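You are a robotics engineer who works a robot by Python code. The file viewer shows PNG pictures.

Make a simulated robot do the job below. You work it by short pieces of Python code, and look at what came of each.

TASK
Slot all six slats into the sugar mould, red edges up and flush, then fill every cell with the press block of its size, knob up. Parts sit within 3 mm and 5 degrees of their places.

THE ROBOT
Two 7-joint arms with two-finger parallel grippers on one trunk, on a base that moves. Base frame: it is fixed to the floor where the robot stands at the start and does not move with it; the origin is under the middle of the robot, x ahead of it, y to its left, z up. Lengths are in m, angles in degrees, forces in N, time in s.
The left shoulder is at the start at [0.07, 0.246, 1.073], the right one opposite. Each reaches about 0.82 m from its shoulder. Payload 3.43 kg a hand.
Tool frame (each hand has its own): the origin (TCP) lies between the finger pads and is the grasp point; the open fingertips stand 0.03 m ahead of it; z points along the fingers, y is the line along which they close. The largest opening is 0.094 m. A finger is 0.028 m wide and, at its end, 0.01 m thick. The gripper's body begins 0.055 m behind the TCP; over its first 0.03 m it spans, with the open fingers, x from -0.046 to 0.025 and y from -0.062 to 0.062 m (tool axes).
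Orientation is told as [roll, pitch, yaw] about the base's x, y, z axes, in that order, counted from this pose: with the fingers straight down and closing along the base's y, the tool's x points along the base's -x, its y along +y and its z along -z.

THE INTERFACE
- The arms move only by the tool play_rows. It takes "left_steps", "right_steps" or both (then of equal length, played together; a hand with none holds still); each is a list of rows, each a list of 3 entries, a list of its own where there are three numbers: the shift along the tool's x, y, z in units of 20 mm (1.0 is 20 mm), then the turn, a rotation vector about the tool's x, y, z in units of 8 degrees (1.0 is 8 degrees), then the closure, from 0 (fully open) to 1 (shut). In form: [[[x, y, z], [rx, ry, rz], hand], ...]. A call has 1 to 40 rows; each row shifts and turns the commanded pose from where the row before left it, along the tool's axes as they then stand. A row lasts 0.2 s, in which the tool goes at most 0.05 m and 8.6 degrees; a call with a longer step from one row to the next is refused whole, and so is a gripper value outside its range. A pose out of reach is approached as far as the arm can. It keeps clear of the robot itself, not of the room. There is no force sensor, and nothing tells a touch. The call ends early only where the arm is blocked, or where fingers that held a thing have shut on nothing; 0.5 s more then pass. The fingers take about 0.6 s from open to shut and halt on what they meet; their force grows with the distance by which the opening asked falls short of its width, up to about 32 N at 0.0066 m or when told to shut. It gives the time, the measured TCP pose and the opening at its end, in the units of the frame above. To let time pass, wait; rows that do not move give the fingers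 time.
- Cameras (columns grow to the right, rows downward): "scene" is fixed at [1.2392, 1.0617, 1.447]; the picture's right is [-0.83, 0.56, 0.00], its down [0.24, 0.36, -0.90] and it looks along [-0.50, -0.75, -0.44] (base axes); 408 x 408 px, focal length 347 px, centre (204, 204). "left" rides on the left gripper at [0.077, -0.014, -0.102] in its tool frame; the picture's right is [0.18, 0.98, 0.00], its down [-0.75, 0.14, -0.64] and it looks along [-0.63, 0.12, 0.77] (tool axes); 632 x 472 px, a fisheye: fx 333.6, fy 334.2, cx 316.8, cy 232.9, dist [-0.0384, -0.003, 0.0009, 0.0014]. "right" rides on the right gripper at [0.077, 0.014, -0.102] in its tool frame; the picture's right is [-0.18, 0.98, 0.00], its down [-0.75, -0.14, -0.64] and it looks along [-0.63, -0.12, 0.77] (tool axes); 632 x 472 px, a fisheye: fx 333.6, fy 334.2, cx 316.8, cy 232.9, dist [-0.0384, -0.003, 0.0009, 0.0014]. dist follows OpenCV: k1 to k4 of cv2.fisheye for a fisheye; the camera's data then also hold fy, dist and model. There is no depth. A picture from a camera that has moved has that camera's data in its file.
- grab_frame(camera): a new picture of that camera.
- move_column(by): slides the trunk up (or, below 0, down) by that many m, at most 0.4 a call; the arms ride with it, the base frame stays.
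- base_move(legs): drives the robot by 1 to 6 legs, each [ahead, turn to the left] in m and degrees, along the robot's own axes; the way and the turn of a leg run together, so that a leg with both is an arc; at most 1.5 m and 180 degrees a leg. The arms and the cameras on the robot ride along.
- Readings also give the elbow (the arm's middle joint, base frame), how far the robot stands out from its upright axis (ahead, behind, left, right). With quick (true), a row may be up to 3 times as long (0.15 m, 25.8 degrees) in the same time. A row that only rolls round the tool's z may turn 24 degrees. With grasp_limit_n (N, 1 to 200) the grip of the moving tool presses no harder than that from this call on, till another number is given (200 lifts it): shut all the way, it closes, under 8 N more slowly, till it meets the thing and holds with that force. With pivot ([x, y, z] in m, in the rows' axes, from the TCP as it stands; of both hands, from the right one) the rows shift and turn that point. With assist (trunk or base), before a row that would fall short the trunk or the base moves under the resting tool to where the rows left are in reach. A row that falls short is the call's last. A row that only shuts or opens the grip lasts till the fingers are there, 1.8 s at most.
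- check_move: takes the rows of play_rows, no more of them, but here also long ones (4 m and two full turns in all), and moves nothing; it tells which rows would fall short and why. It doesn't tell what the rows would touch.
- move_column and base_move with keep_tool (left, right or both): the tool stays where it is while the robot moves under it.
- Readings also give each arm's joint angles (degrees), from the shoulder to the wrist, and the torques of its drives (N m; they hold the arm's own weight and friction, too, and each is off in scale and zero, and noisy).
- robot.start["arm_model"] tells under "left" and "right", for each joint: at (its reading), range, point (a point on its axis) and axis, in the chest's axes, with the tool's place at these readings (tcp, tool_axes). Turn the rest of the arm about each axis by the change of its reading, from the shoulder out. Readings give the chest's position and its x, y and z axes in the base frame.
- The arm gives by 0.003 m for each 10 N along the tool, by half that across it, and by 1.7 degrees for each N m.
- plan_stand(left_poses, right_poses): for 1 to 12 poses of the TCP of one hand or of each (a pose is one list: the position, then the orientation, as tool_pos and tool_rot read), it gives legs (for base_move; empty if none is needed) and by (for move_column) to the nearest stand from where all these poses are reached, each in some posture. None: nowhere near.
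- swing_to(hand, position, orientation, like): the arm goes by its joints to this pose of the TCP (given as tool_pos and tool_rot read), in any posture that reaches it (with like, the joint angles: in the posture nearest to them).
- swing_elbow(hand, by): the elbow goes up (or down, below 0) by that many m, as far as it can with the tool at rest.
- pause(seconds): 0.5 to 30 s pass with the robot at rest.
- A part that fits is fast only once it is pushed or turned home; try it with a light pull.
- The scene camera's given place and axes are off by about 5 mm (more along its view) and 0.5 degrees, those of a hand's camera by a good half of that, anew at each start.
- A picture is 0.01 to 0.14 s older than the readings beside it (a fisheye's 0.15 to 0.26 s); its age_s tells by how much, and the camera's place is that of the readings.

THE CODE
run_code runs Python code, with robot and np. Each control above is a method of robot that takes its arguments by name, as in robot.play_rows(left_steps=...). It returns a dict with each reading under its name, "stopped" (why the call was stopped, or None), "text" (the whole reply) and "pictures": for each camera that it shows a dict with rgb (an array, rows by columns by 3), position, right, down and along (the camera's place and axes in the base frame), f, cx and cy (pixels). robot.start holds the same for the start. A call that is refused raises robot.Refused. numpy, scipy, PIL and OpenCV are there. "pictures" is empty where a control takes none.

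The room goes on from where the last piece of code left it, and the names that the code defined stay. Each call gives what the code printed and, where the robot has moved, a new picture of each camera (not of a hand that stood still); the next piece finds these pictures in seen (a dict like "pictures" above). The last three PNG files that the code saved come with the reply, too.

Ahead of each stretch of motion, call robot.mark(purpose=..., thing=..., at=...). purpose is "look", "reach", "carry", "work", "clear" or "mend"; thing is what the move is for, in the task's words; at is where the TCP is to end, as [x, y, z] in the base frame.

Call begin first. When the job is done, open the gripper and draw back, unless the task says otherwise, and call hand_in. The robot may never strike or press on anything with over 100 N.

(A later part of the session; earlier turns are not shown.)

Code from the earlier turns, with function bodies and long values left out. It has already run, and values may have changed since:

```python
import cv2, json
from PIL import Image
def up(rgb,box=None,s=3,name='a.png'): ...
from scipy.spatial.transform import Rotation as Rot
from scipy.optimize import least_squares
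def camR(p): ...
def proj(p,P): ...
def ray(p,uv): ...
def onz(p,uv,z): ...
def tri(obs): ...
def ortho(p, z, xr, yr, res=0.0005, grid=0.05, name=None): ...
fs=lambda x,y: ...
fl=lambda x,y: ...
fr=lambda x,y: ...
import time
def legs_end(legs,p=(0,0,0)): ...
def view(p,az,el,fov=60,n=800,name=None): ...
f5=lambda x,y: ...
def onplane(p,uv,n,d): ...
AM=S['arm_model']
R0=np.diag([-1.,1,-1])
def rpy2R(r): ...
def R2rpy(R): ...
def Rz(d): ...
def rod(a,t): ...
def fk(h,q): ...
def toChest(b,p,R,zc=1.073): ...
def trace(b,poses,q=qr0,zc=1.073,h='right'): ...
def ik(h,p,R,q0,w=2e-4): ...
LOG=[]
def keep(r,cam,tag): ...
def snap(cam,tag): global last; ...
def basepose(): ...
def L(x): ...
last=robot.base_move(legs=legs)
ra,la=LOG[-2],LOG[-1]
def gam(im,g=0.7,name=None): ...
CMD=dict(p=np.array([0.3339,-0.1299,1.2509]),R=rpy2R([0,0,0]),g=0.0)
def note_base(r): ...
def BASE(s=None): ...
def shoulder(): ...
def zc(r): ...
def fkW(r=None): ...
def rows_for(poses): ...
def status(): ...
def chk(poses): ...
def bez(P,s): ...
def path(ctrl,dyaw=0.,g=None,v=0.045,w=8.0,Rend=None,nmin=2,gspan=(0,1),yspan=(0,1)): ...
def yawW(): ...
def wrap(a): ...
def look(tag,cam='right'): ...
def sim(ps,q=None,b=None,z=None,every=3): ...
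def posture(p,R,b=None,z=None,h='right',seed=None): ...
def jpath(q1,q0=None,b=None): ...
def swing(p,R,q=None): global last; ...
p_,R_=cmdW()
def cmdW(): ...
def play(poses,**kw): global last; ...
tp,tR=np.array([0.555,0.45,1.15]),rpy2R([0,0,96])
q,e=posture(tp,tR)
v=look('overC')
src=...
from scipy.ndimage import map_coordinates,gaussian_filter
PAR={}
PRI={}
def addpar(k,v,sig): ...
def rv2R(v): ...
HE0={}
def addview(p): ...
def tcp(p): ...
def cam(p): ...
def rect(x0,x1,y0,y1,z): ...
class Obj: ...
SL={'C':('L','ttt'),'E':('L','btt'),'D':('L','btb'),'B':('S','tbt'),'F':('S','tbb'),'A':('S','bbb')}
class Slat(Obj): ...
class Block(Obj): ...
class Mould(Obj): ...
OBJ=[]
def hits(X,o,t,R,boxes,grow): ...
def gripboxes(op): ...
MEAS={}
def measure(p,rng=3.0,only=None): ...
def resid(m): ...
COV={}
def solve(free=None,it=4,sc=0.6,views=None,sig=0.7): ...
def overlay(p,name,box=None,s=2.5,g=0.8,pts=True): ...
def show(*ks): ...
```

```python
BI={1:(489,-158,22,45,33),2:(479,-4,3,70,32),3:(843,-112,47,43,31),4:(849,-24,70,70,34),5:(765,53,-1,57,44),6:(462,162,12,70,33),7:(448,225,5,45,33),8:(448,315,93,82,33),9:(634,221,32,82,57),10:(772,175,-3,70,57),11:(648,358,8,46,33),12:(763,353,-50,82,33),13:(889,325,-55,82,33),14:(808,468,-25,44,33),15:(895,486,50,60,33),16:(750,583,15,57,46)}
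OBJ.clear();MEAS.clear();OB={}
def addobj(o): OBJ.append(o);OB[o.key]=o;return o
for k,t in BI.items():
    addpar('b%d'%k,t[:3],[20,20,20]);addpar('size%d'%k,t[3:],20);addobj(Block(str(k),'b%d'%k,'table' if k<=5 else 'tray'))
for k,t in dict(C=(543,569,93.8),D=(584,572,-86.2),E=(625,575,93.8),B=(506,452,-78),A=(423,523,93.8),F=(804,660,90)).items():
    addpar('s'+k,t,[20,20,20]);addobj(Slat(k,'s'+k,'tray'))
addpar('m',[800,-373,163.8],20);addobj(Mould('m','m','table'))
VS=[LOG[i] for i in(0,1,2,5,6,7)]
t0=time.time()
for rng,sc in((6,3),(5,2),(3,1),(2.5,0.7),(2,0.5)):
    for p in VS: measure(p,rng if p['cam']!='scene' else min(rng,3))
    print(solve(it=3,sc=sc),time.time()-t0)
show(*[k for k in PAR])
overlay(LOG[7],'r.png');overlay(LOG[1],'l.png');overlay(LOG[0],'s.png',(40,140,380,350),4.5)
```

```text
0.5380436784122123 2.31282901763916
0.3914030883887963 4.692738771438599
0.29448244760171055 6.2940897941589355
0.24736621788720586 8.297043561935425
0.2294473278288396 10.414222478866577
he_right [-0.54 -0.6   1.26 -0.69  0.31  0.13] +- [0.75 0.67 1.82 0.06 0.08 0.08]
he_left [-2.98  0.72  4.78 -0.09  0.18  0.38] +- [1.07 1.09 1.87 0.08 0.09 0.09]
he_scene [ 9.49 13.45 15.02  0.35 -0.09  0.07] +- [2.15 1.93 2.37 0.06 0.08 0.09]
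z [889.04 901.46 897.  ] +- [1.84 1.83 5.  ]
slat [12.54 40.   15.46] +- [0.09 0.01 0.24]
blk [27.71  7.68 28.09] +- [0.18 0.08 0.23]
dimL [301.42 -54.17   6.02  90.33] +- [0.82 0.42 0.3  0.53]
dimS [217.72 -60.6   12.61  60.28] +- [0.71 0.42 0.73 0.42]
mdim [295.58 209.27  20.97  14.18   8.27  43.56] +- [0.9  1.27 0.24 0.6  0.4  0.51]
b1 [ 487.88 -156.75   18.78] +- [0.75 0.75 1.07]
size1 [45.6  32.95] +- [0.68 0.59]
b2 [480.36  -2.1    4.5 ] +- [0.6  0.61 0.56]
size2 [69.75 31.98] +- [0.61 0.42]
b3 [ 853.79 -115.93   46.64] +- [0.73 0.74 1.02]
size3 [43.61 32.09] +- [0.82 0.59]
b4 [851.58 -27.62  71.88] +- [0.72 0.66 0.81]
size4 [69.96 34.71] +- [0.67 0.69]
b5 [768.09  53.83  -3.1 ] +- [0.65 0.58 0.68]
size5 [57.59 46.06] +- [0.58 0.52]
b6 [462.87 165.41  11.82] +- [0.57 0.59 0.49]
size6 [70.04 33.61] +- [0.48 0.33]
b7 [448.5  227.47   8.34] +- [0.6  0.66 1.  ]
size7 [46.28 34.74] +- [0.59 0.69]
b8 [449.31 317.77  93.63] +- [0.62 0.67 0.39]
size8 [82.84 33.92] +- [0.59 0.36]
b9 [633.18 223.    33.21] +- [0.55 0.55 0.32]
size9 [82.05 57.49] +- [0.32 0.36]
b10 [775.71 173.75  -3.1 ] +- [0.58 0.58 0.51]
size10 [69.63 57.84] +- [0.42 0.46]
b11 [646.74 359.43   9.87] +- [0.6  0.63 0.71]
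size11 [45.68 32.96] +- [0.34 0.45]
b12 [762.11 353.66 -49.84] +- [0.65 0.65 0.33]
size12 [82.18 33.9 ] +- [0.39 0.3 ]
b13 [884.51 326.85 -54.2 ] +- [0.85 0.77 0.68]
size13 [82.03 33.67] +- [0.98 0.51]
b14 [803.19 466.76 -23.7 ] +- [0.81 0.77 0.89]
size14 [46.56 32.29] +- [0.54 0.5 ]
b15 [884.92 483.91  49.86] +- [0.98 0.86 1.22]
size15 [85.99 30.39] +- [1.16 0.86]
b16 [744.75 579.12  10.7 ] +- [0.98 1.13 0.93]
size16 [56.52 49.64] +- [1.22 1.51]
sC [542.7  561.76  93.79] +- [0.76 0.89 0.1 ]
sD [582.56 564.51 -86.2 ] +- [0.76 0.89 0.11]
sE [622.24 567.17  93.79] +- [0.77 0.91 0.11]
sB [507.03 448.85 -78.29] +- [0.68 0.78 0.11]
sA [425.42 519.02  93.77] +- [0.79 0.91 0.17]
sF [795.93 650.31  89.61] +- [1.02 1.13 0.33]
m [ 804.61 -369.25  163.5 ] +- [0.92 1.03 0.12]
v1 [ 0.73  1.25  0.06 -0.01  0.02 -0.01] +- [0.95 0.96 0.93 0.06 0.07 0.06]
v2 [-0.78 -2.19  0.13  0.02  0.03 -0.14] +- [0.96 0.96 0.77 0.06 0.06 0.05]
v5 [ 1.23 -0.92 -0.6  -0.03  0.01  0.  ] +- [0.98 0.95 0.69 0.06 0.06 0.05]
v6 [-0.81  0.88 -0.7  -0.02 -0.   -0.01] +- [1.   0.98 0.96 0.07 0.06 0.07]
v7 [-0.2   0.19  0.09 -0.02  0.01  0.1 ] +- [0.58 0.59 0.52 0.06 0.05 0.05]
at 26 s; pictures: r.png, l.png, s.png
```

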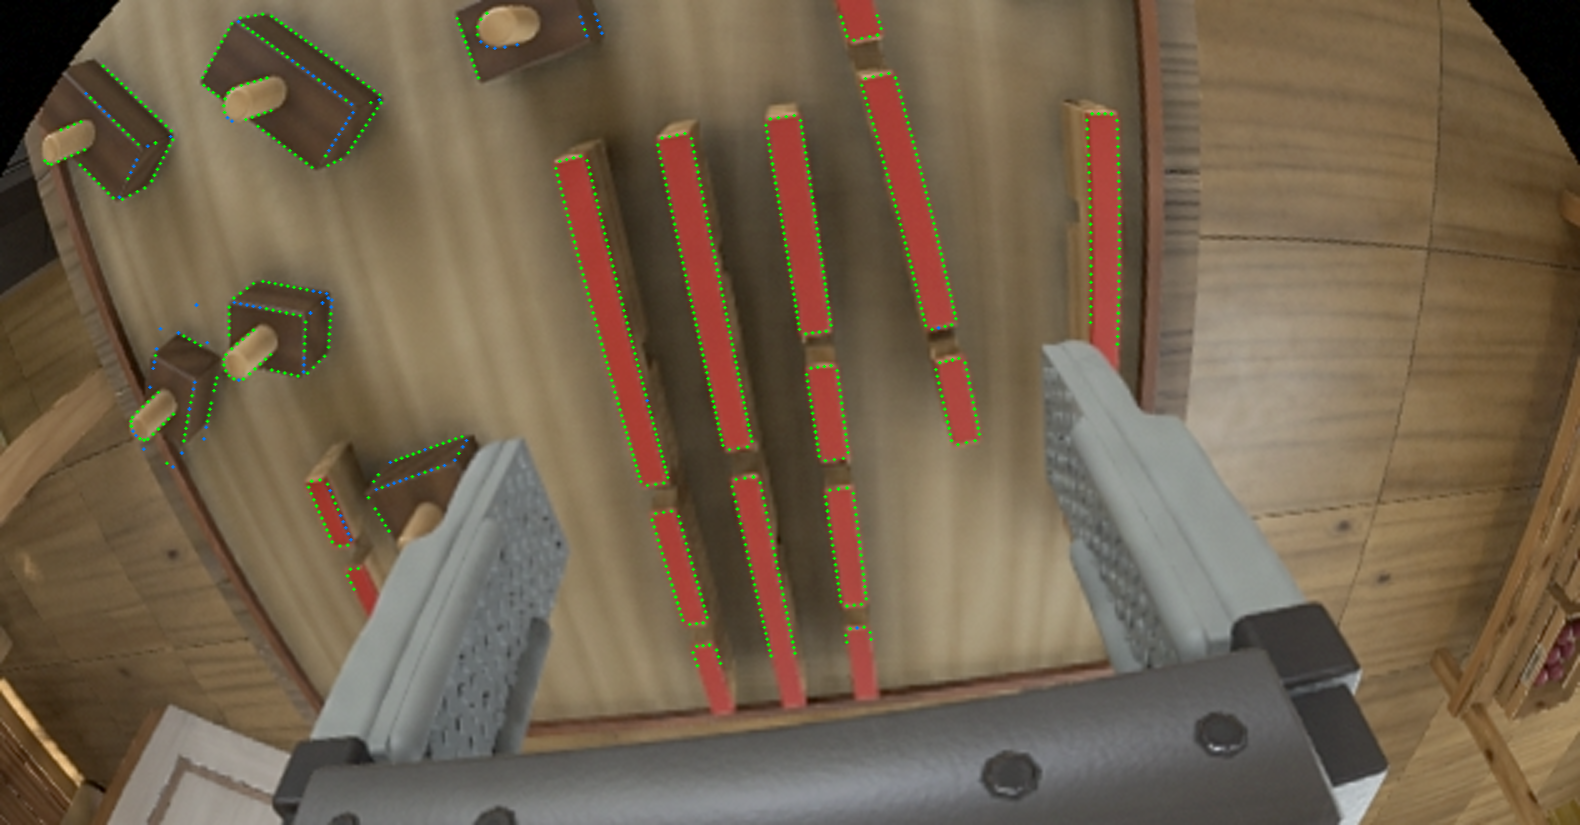

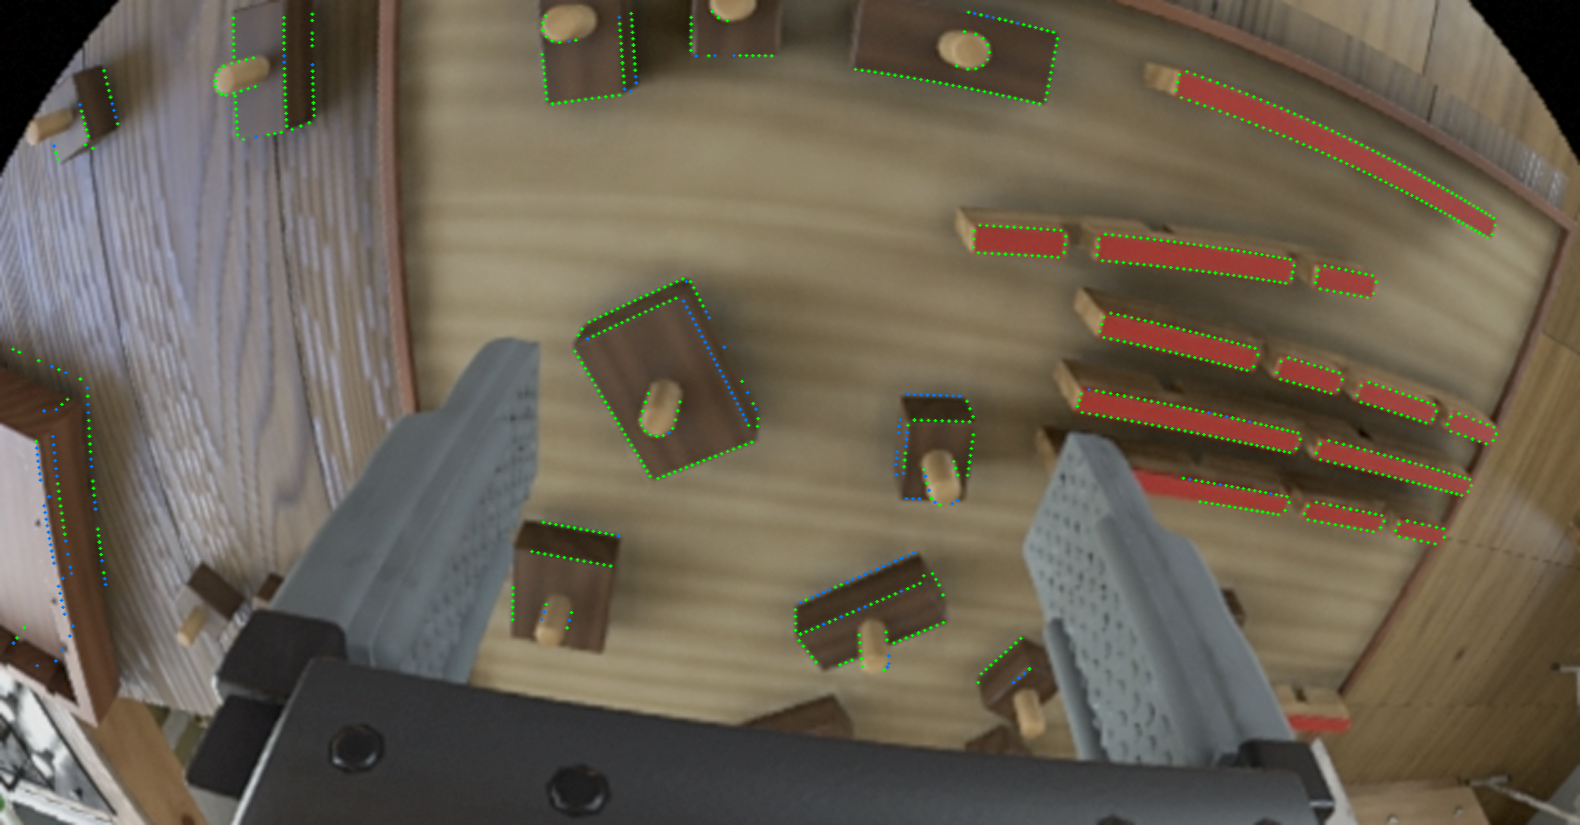

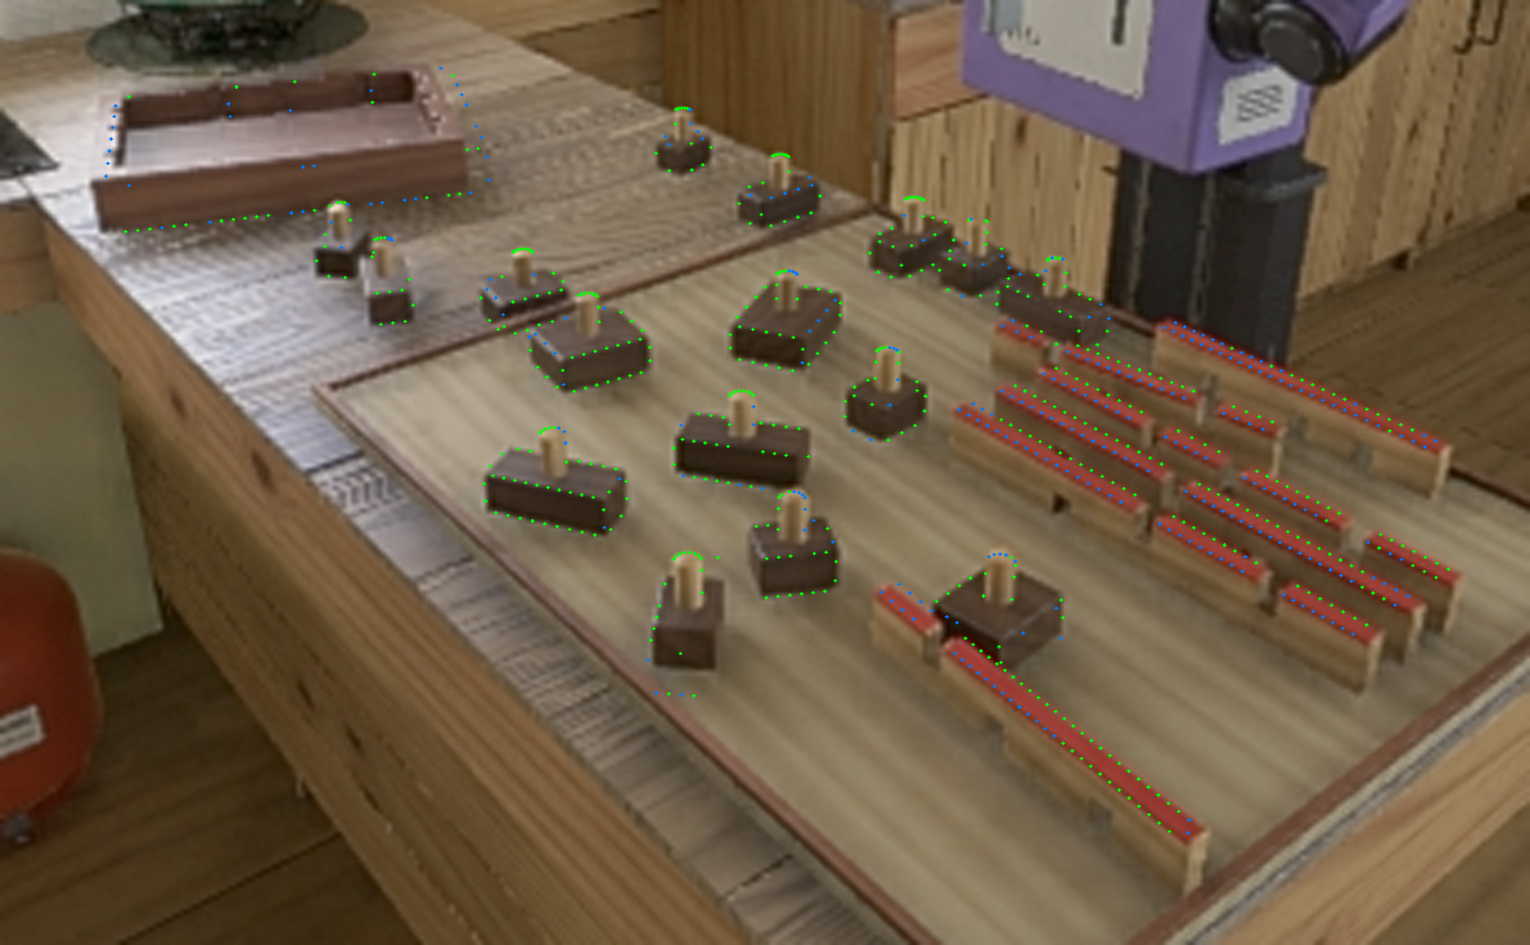

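```python
def oplane(p,ob,axis,val,r1,r2,res=0.25,g=0.7,grid=20):
    """rectify a plane of an object's frame (mm); axis 2: x to the right, y up; axis 1: x right, z up"""
    c=cam(p);t,R=ob.pose(p);U,V=np.meshgrid(np.arange(r1[0],r1[1],res),np.arange(r2[1],r2[0],-res));Wv=np.full_like(U,val)
    X=np.stack({2:(U,V,Wv),1:(U,Wv,V),0:(Wv,U,V)}[axis],-1)/1e3@R.T+t
    uv=proj(c,X).astype(np.float32);im=gam(cv2.remap(p['rgb'],uv[...,0],uv[...,1],cv2.INTER_CUBIC),g)
    if grid:
        for x in np.arange(np.ceil(r1[0]/grid)*grid,r1[1],grid):
            cc=int(round((x-r1[0])/res));cv2.line(im,(cc,0),(cc,8),(255,255,0));cv2.putText(im,'%d'%x,(cc-10,20),0,0.4,(255,255,0))
        for y in np.arange(np.ceil(r2[0]/grid)*grid,r2[1],grid):
            rr=int(round((r2[1]-y)/res));cv2.line(im,(0,rr),(8,rr),(255,255,0));cv2.putText(im,'%d'%y,(10,rr+4),0,0.4,(255,255,0))
    return im
ims=[]
for k in 'ABFCDE':
    ob=OB['s'+k];t,R=ob.pose();sg=np.sign((cam(LOG[0])['position']-t)@R[:,1])
    ims.append(oplane(LOG[0],ob,1,6*sg,(-170,170),(-8,52),0.3,grid=10*2))
Image.fromarray(np.vstack(ims)).save('s.png')
Image.fromarray(oplane(LOG[6],OB['m'],2,50,(-190,190),(-150,150),0.3)).save('m.png')
Image.fromarray(np.vstack([oplane(LOG[i],OB['m'],2,50,(-190,190),(-150,-40),0.3) for i in(1,5,2)])).save('l.png')
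```

```text
at 26 s; pictures: s.png, m.png, l.png
```

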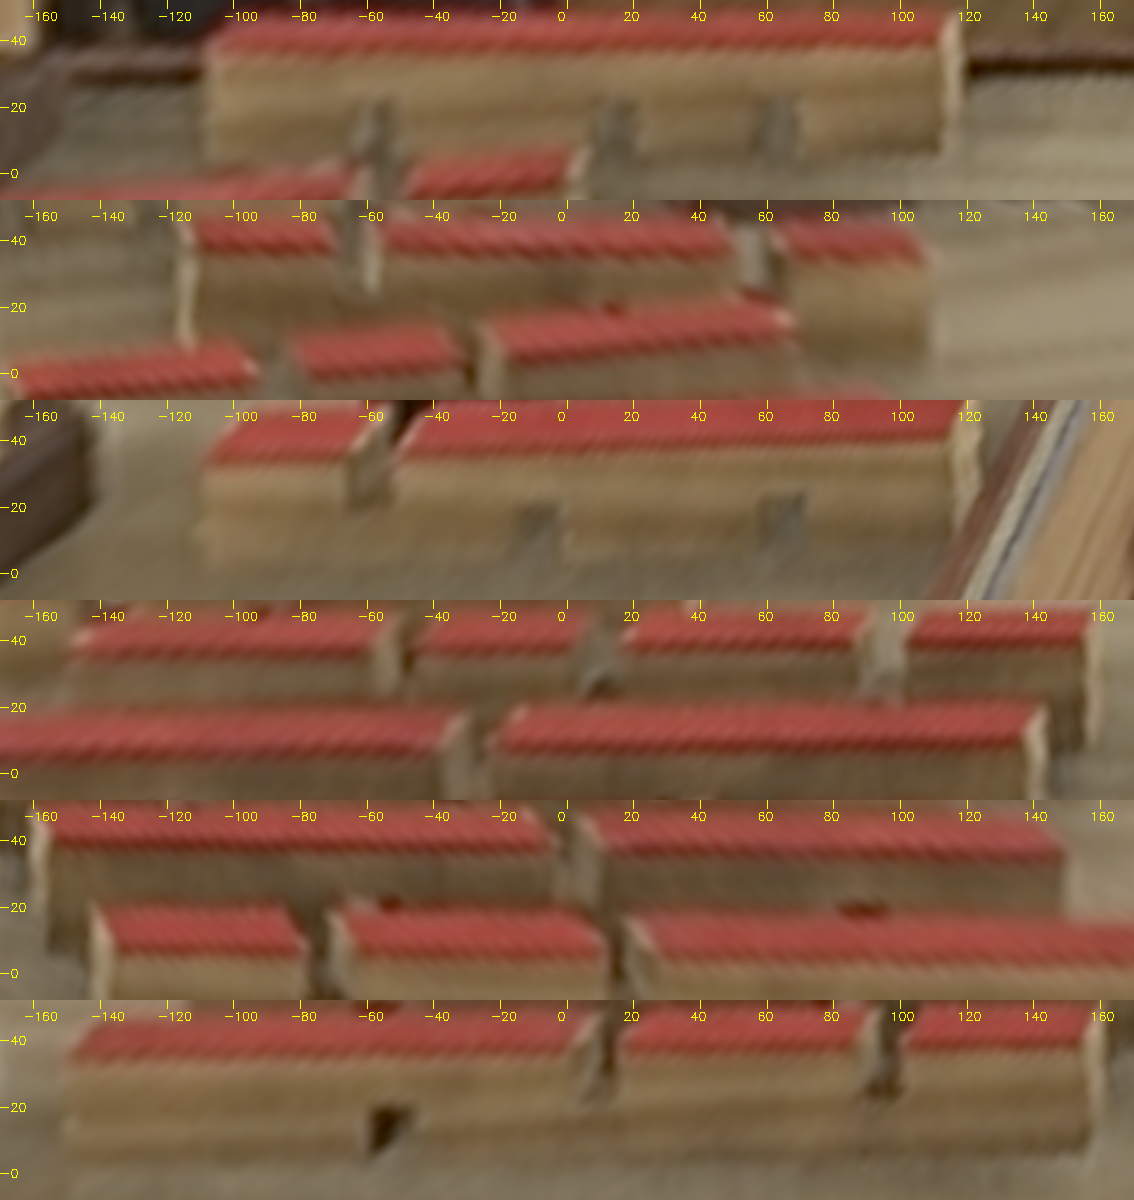

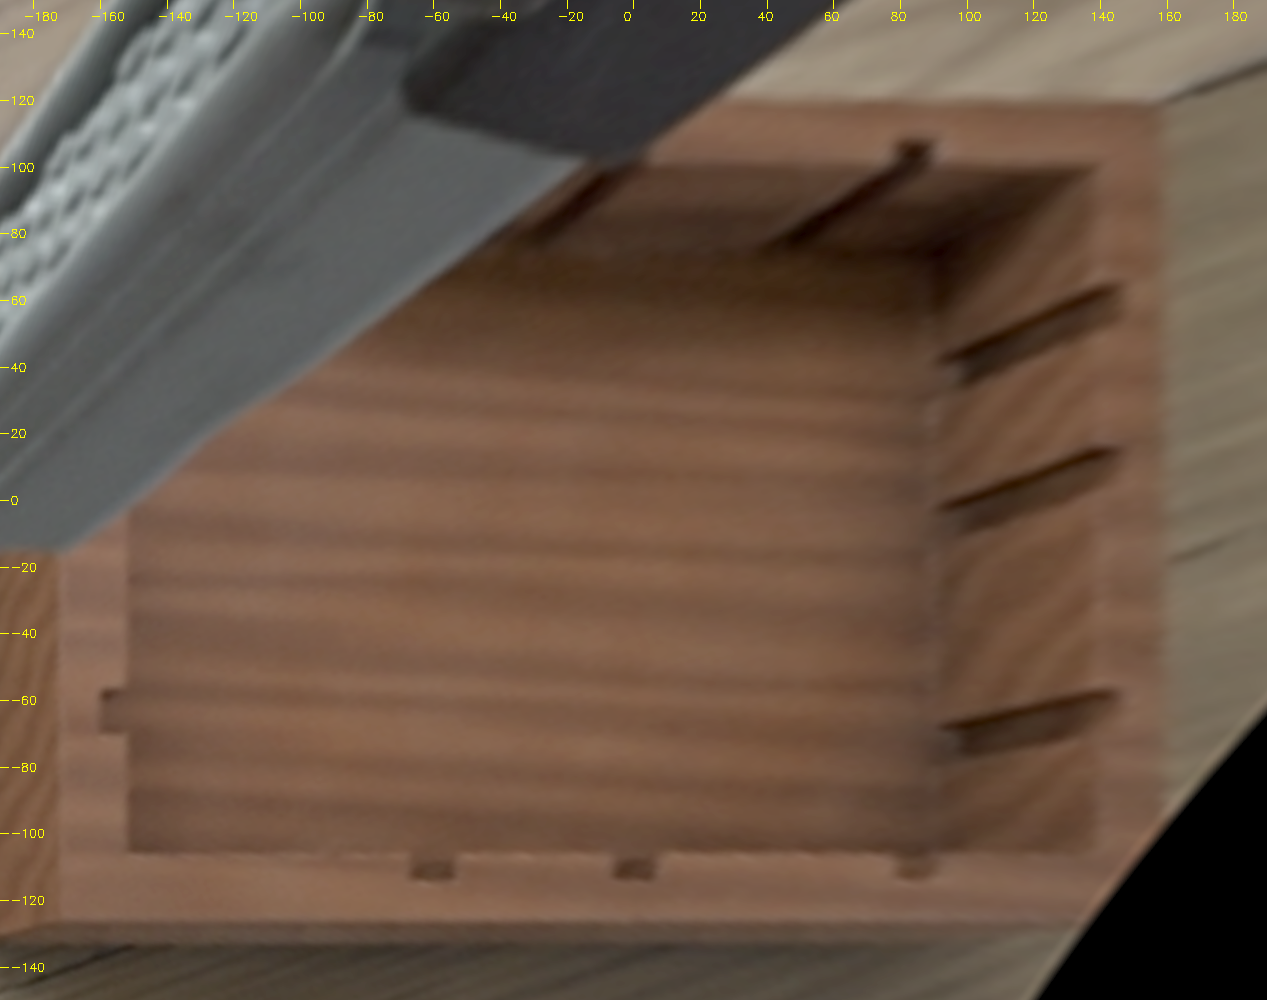

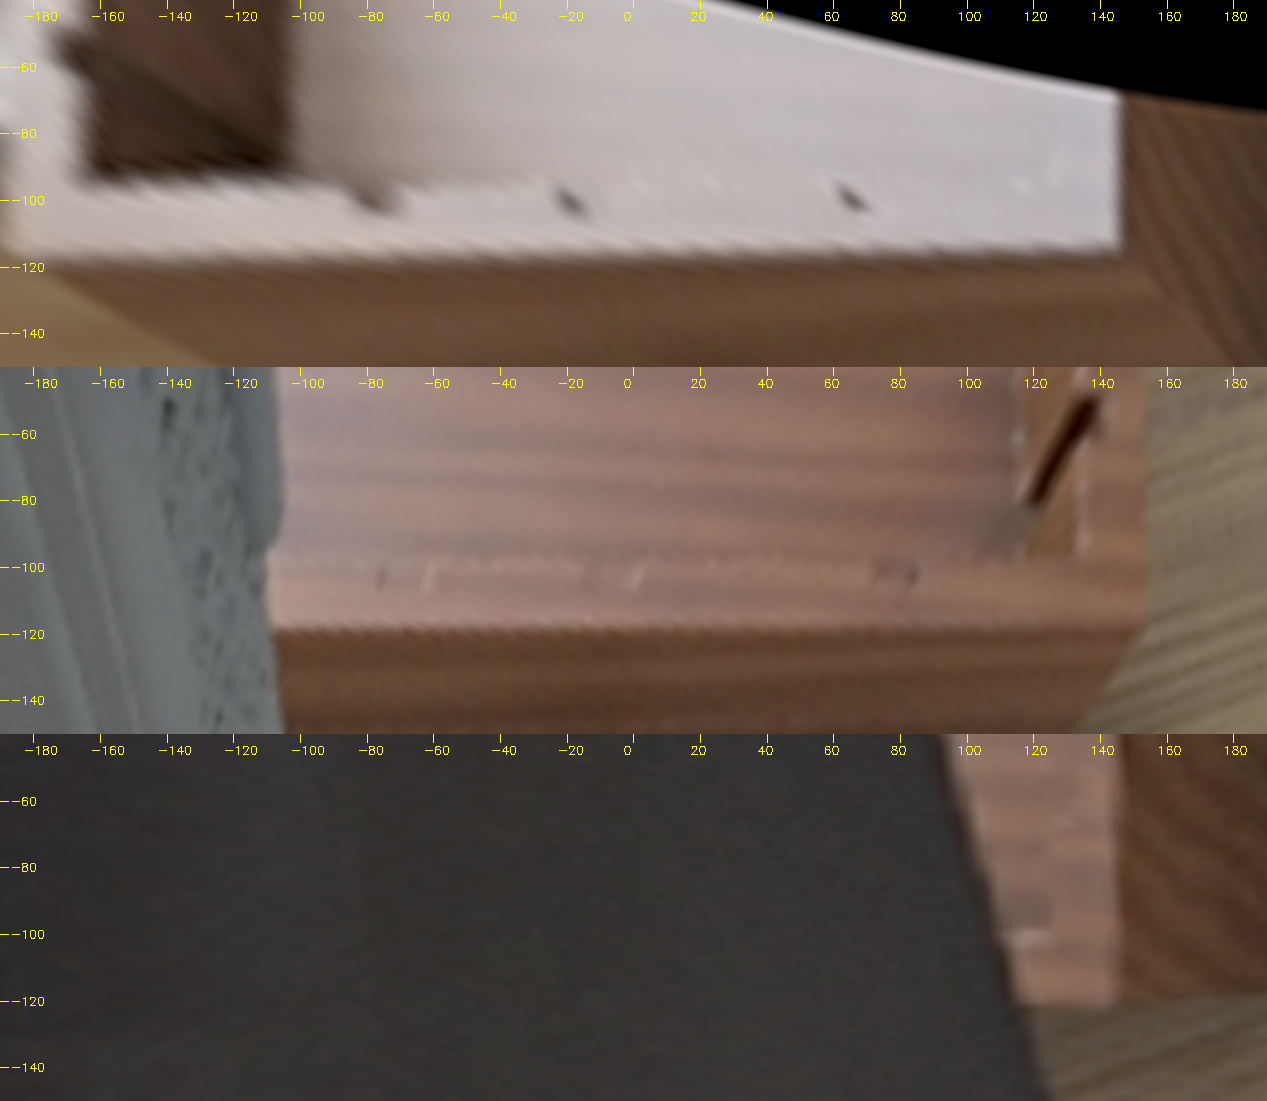

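```python
src=src.replace("'F':('S','tbb')","'F':('S','bbt')")
src=src.replace("""        for a,b in s.segs('t'): E+=rect(a,b,-t/2,t/2,h)
        s.red=len(E);return E""","""        e=PAR['slat'][3]
        for a,b in s.segs('t'):
            r=np.array(rect(a,b,-t/2,t/2,h));r[:,:,2]-=e*np.array([o[1]<-t/2,0,o[1]>t/2,0])[:,None];E+=r.tolist()
        s.red=len(E)
        for a,b in s.segs('b'): E+=rect(a,b,-t/2,t/2,0)
        return E""")
src=src.replace("""        if b.red: M=-(G[...,0]-1.3*G[...,1]);thr=12;ok=np.ones(len(u),bool)
        else:
""","""        if True:
""").replace("        Mw=M*np.exp","        if b.red: rd=ei<b.red;M[rd]=-(G[rd,:,0]-1.3*G[rd,:,1])*0.5;ok|=rd\n        Mw=M*np.exp")
def reload():
    g=globals();sv={k:g[k] for k in('PAR','PRI','OBJ','MEAS','COV','HE0')}
    exec(src,g);g.update(sv)
    for o in OBJ: o.__class__=g[o.__class__.__name__]
reload()
MEAS.clear()
for k in PAR:
    if k[0]=='v' or k.startswith('he_'): PAR[k][:]=0
PAR['he_right'][3]=-0.5
addpar('z',[889,902,901],5);addpar('slat',[12,35,14.5,1],[1,3,1,1]);addpar('blk',[28,7.7,28],4)
addpar('dimL',[302,-54,6,90],3);addpar('dimS',[218,-60,12,60],3);addpar('mdim',[288,204,20,14,8,46],3)
addpar('sF',[799,655,-90],20);addpar('size15',[46,33],5);addpar('size16',[58,46],5)
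addpar('m',[812,-372,163.5],20);OBJ.remove(OB['m'])
for rng,sc in((4,2),(3,1),(2.5,0.7)):
    for p in VS: measure(p,rng if p['cam']!='scene' else min(rng,3))
    print(solve(it=3,sc=sc))
show('he_right','he_left','he_scene','z','slat','dimL','dimS')
Image.fromarray(oplane(LOG[6],OB['m'],2,46,(-190,190),(-150,150),0.3)).save('m.png')
Image.fromarray(np.vstack([oplane(LOG[i],OB['m'],2,46,(-190,190),(-150,-60),0.3) for i in(1,5,2,0)])).save('l.png')
overlay(LOG[7],'r.png')
```

```text
0.2125850699343417
0.18209926122040224
0.17701881203205905
he_right [-0.09 -0.3   1.26 -0.58  0.22  0.06] +- [0.74 0.65 1.82 0.06 0.08 0.08]
he_left [-2.75  0.25  3.03 -0.04  0.1   0.2 ] +- [1.12 1.17 1.88 0.09 0.11 0.1 ]
he_scene [ 7.3   9.14  7.05 -0.04 -0.05 -0.07] +- [2.02 2.   2.32 0.05 0.07 0.09]
z [893.15 904.89 901.  ] +- [1.85 1.83 5.  ]
slat [11.96 35.9  15.53  3.24] +- [0.09 0.26 0.22 0.25]
dimL [302.43 -54.24   6.12  90.66] +- [0.79 0.4  0.27 0.52]
dimS [217.98 -60.39  13.28  60.32] +- [0.66 0.41 1.96 0.35]
at 26 s; pictures: m.png, l.png, r.png
```

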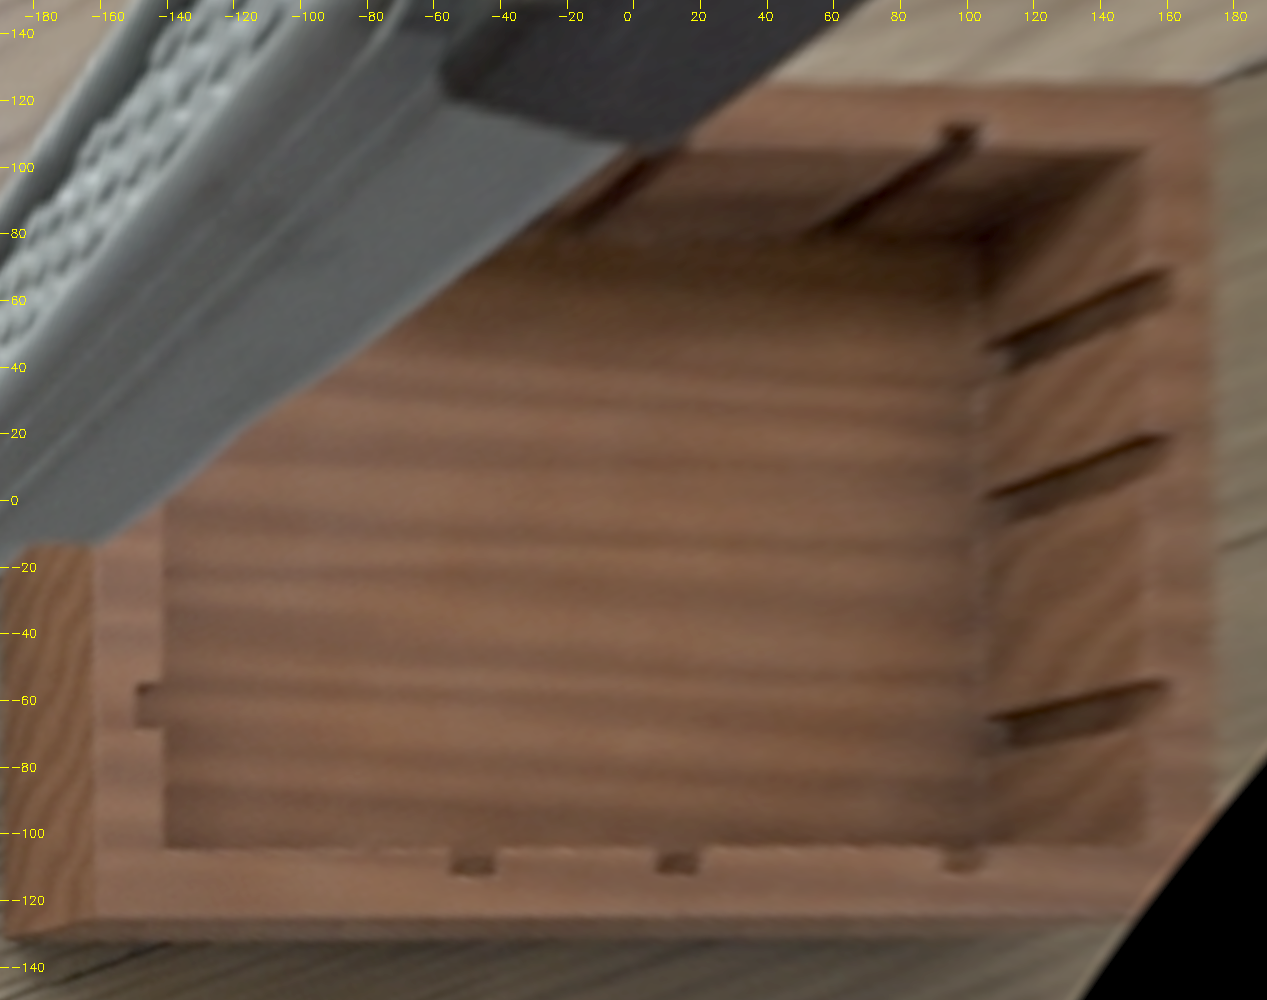

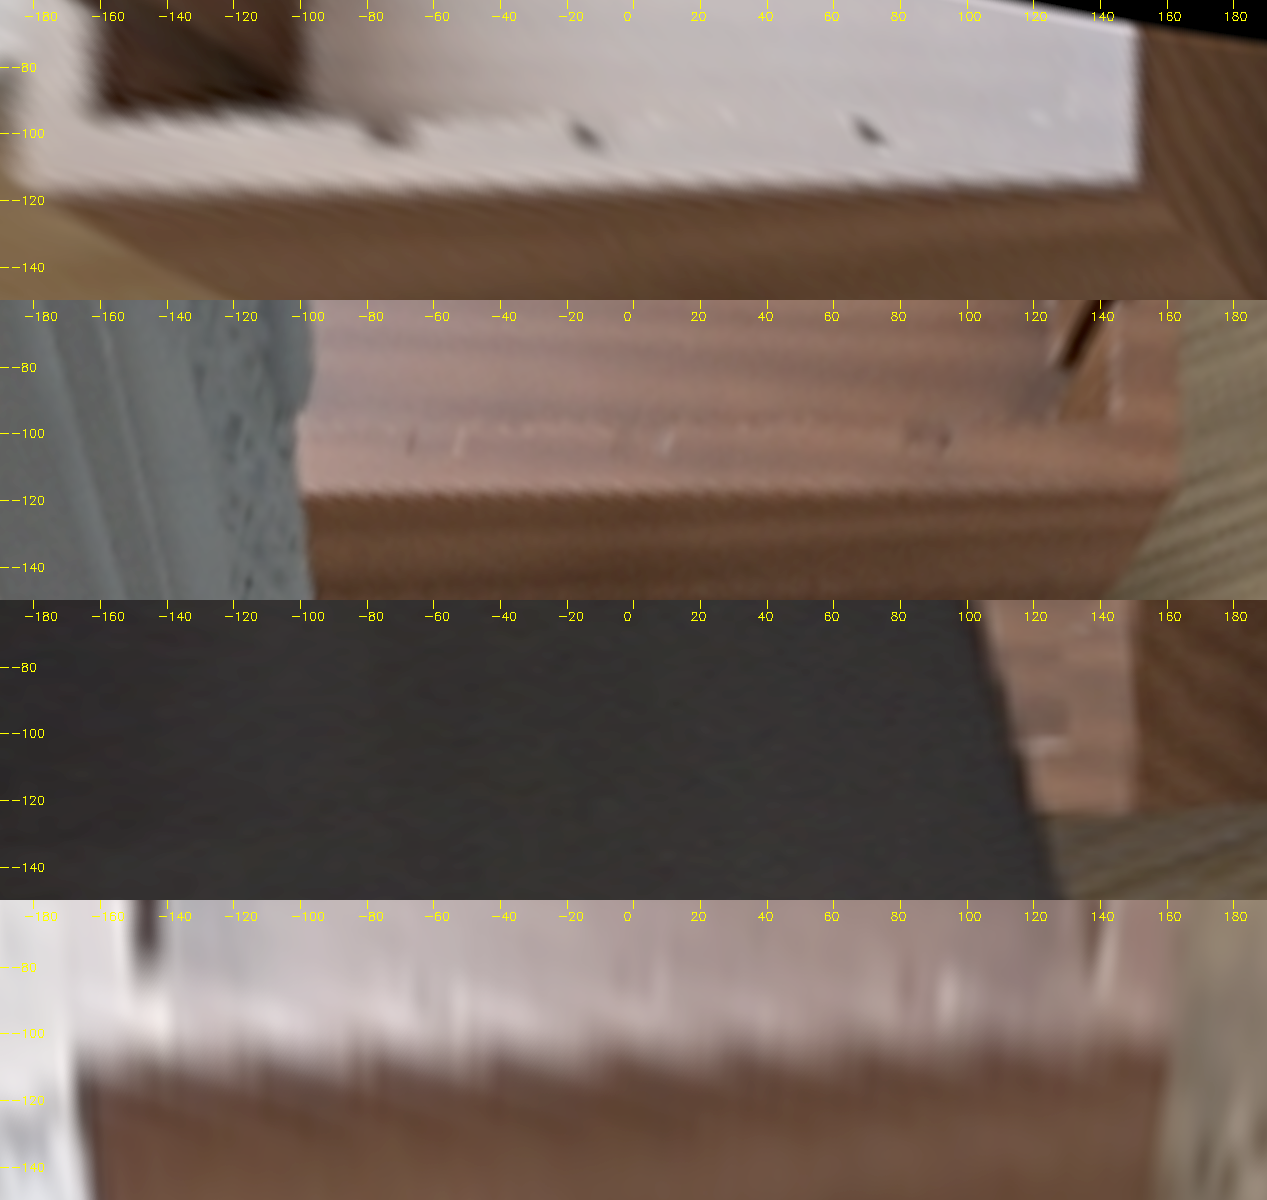

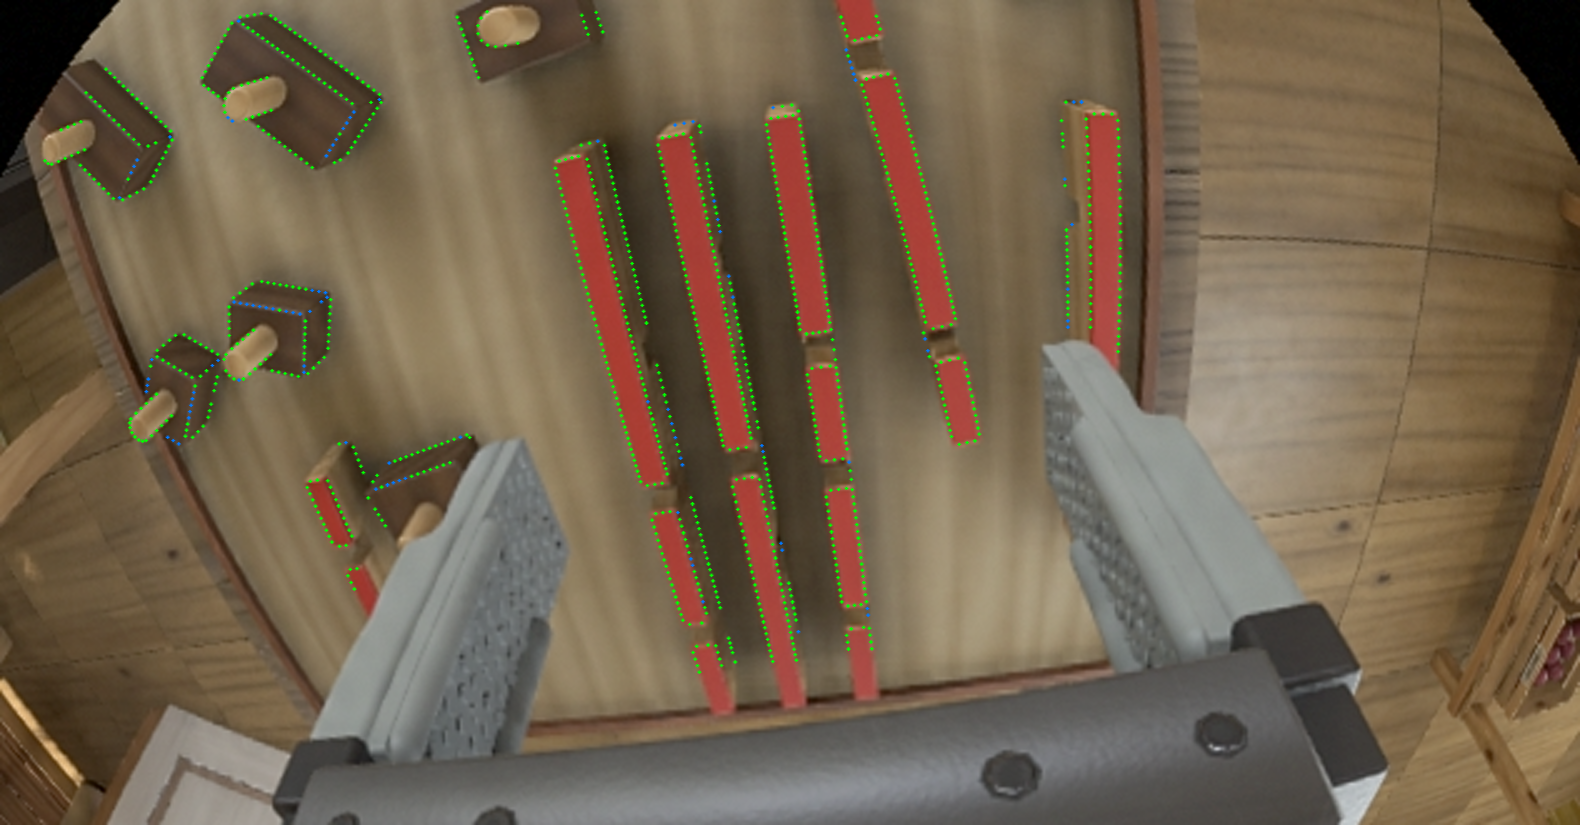

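```python
addpar('mdim',[288,204,20,14,8,54],3);addpar('m',[815,-373,163.7],20);OBJ.append(OB['m']);PAR['z'][2]=911;PRI['z']=(np.array([893,905,911.]),np.ones(3)*10)
for rng,sc in((4,2),(3,1),(2.5,0.7),(2,0.5)):
    for p in VS: measure(p,rng if p['cam']!='scene' else min(rng,2))
    print(solve(it=3,sc=sc))
show('he_right','he_left','he_scene','z','slat','dimL','dimS','mdim','m','sC','blk')
overlay(LOG[6],'l.png',(0,60,200,270),5);overlay(LOG[5],'r.png')
def slatpose(k,u,dz,flip=False):
    t,R=OB[k].pose();return t+R@np.array([u,0,PAR['slat'][1]+dz])/1e3,PAR[k][2]+(180 if flip else 0)
gp,gy=slatpose('sC',0,3);print(gp,gy)
ps=path([gp+[0,-0.02,0.15],gp+[0,0,0.055]],dyaw=wrap(gy-yawW()),g=0.66);chk(ps+[(gp,ps[-1][1],0.66)]);sim(ps);
```

```text
0.22618275417427133
0.18702317961827608
0.17881086428163023
0.1728846471340027
he_right [-0.33 -0.23  0.21 -0.58  0.24  0.06] +- [0.73 0.64 1.99 0.06 0.08 0.08]
he_left [-2.89  0.81  1.95 -0.04  0.08  0.19] +- [1.05 1.05 2.02 0.08 0.09 0.09]
he_scene [ 6.19  9.15  7.53 -0.08 -0.05 -0.04] +- [2.   1.81 2.43 0.05 0.07 0.09]
z [894.75 906.43 911.  ] +- [ 2.06  2.04 10.  ]
slat [11.97 35.82 15.5   3.18] +- [0.09 0.26 0.22 0.26]
dimL [301.83 -53.95   6.26  90.75] +- [0.77 0.37 0.27 0.49]
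dimS [217.73 -60.06  11.89  60.19] +- [0.64 0.4  0.61 0.35]
mdim [287.35 203.53  19.98  13.76   7.94  53.82] +- [0.75 1.09 0.21 0.49 0.41 0.44]
m [ 817.05 -370.28  163.77] +- [0.88 0.98 0.11]
sC [542.83 561.51  93.9 ] +- [0.76 0.86 0.09]
blk [26.38  7.63 27.94] +- [0.17 0.08 0.22]
[0.5428 0.5615 0.9452] 93.90130182281996
7 rows: every row is in reach
0 [0.553 0.466 1.14 ] [ 153.   24. -101.   72.   67. -110.   77.] 0.0000 elbow z 1.30
3 [0.544 0.546 1.047] [ 153.   38. -104.   69.   66.  -98.   65.] 0.0000 elbow z 1.26
5 [0.543 0.562 1.   ] [ 151.   43. -102.   71.   65.  -91.   60.] 0.0000 elbow z 1.25
at 26 s; pictures: scene, l.png, r.png
```

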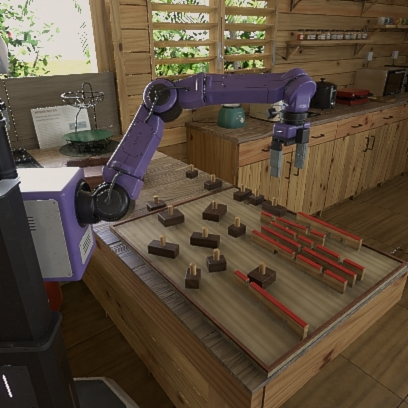

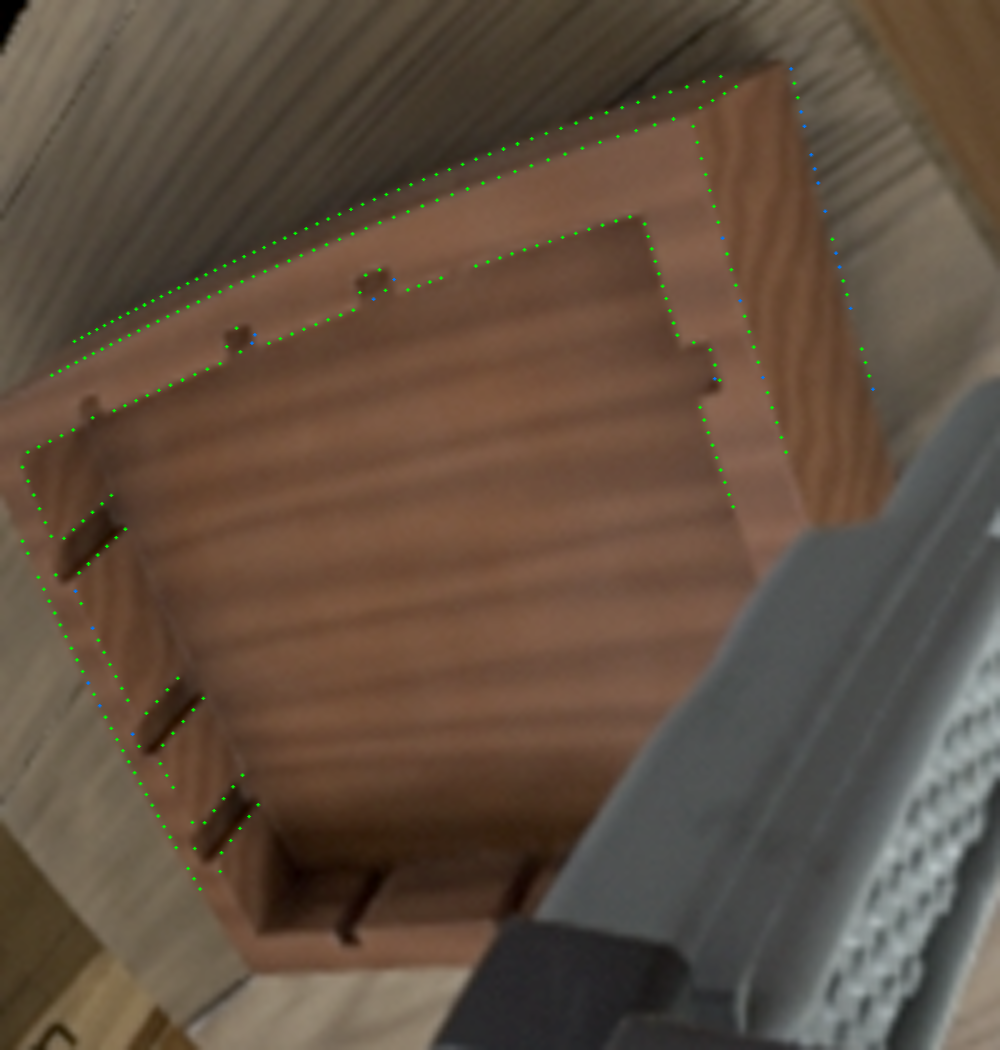

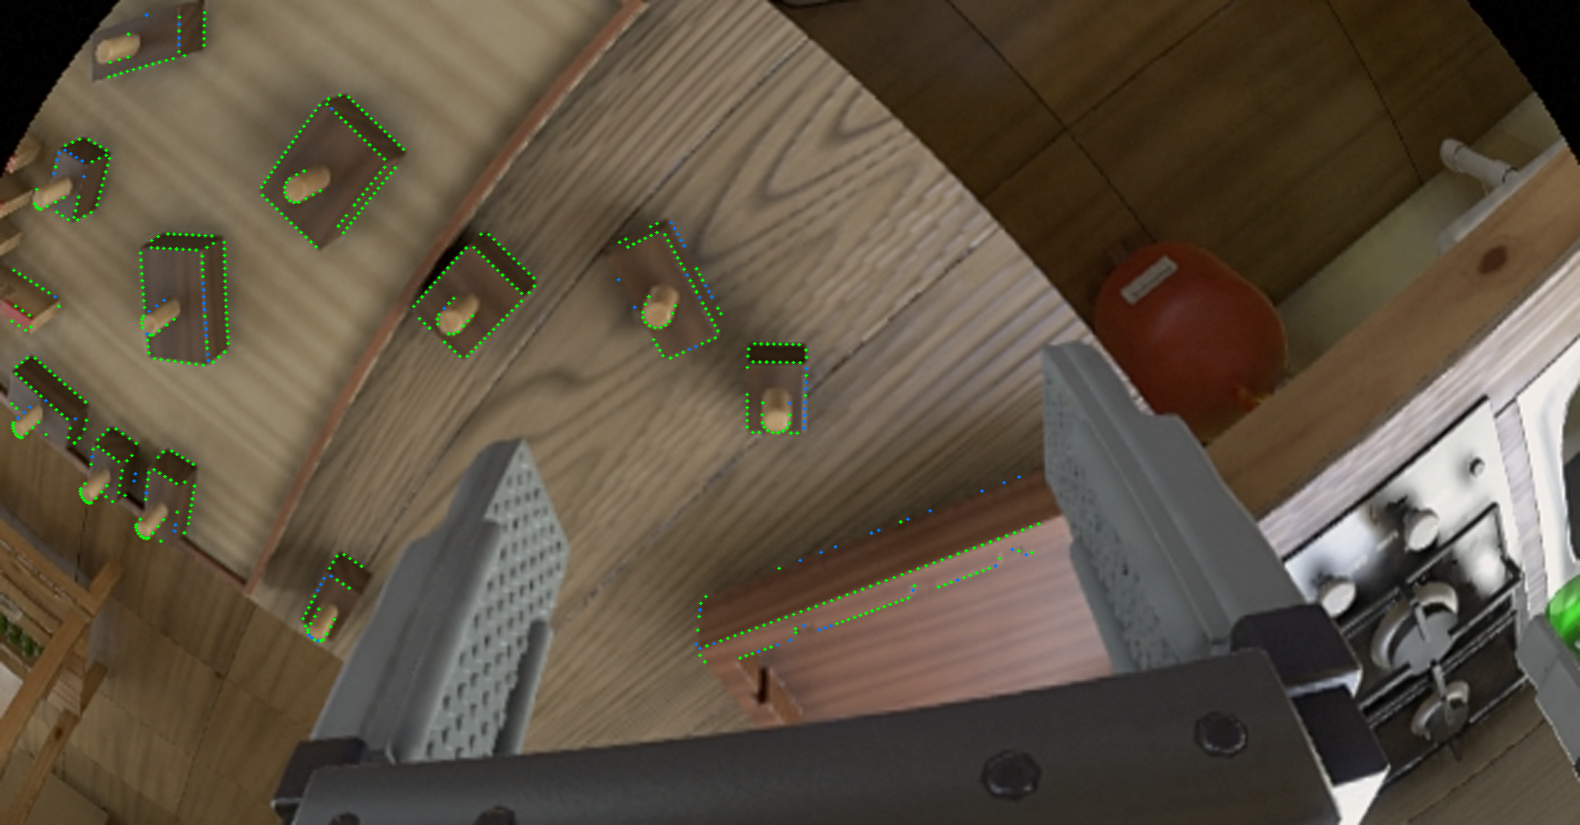

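```python
src=src.replace("A,B,W,sw,sd,H=PAR['mdim']","A,B,W,sw,sd,H,zb=PAR['mdim']").replace("rect(-A-W,A+W,-B-W,B+W,0)+[[(x,y,0),(x,y,H)]","rect(-A-W,A+W,-B-W,B+W,zb)+[[(x,y,zb),(x,y,H)]").replace("f(-l-W,n+sd,0)","f(-l-W,n+sd,zb)").replace("f(a,n,0)","f(a,n,zb)")
reload();addpar('mdim',[288,204,20,14,8,54,1.5],[1,1,1,1,1,3,2])
def fitview(p,extra=(),rngs=((5,2),(3,1),(2,0.5))):
    addview(p)
    if not any(q is p for q in VS): VS.append(p)
    for rng,sc in rngs:
        measure(p,rng);e=solve(free=['v%d'%p['i']]+list(extra),it=3,sc=sc,views=None if extra else [p['i']])
    return e
def bundle(n=1,re=True):
    for _ in range(n):
        if re:
            for p in VS: measure(p,2)
        e=solve(it=3,sc=0.5)
    return e
play(ps);v=look('preC');print(fitview(v),bundle())
show('he_right','z','slat','dimL','sC','v%d'%v['i']);overlay(v,'r.png')
t,R=tcp(v);gp,gy=slatpose('sC',0,3);print('target in tool',(R.T@(gp-t)*1e3).round(2),gy-R2rpy(R)[2],R2rpy(R))
```

```text
cmd [0.5428 0.5615 1.0002] [ 0.   0.  93.9] | fk-cmd [-0.   1.2  1. ] [0.   0.09 0.05] | read-cmd [0.7 0.9 1. ] [ 0.08  0.31 -0.  ]
  q [151.5, 42.6, -102.3, 70.3, 64.7, -91.2, 60.4] open 0.0323 elbow z 1.2432 zc 1.073 tq [1.59, -12.81, -4.78, -4.04, -0.03, 0.06, -0.02] t 27.5  ['chest axes: [[-0.5192, -0.8546, -0.0001], [0.8546, -0.5192, 0.0001], [-0.0001, 0.0, 1.0]]']
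0.18726252788073328 0.16188318926640477
he_right [-1.05  0.12 -0.51 -0.48  0.26  0.06] +- [0.64 0.59 1.98 0.05 0.06 0.07]
z [894.79 906.58 911.02] +- [ 2.03  2.01 10.  ]
slat [11.99 35.4  15.18  3.13] +- [0.06 0.18 0.1  0.17]
dimL [301.35 -53.92   6.23  90.63] +- [0.61 0.24 0.19 0.47]
sC [542.4  560.42  94.  ] +- [0.66 0.7  0.08]
v8 [ 0.29  1.4   1.46  0.05 -0.09 -0.1 ] +- [0.45 0.46 0.41 0.05 0.04 0.04]
target in tool [ 3.17  0.98 57.33] 0.1321473707971279 [ 0.1452 -0.0706 93.8691]
at 27 s; pictures: scene, right, r.png
```

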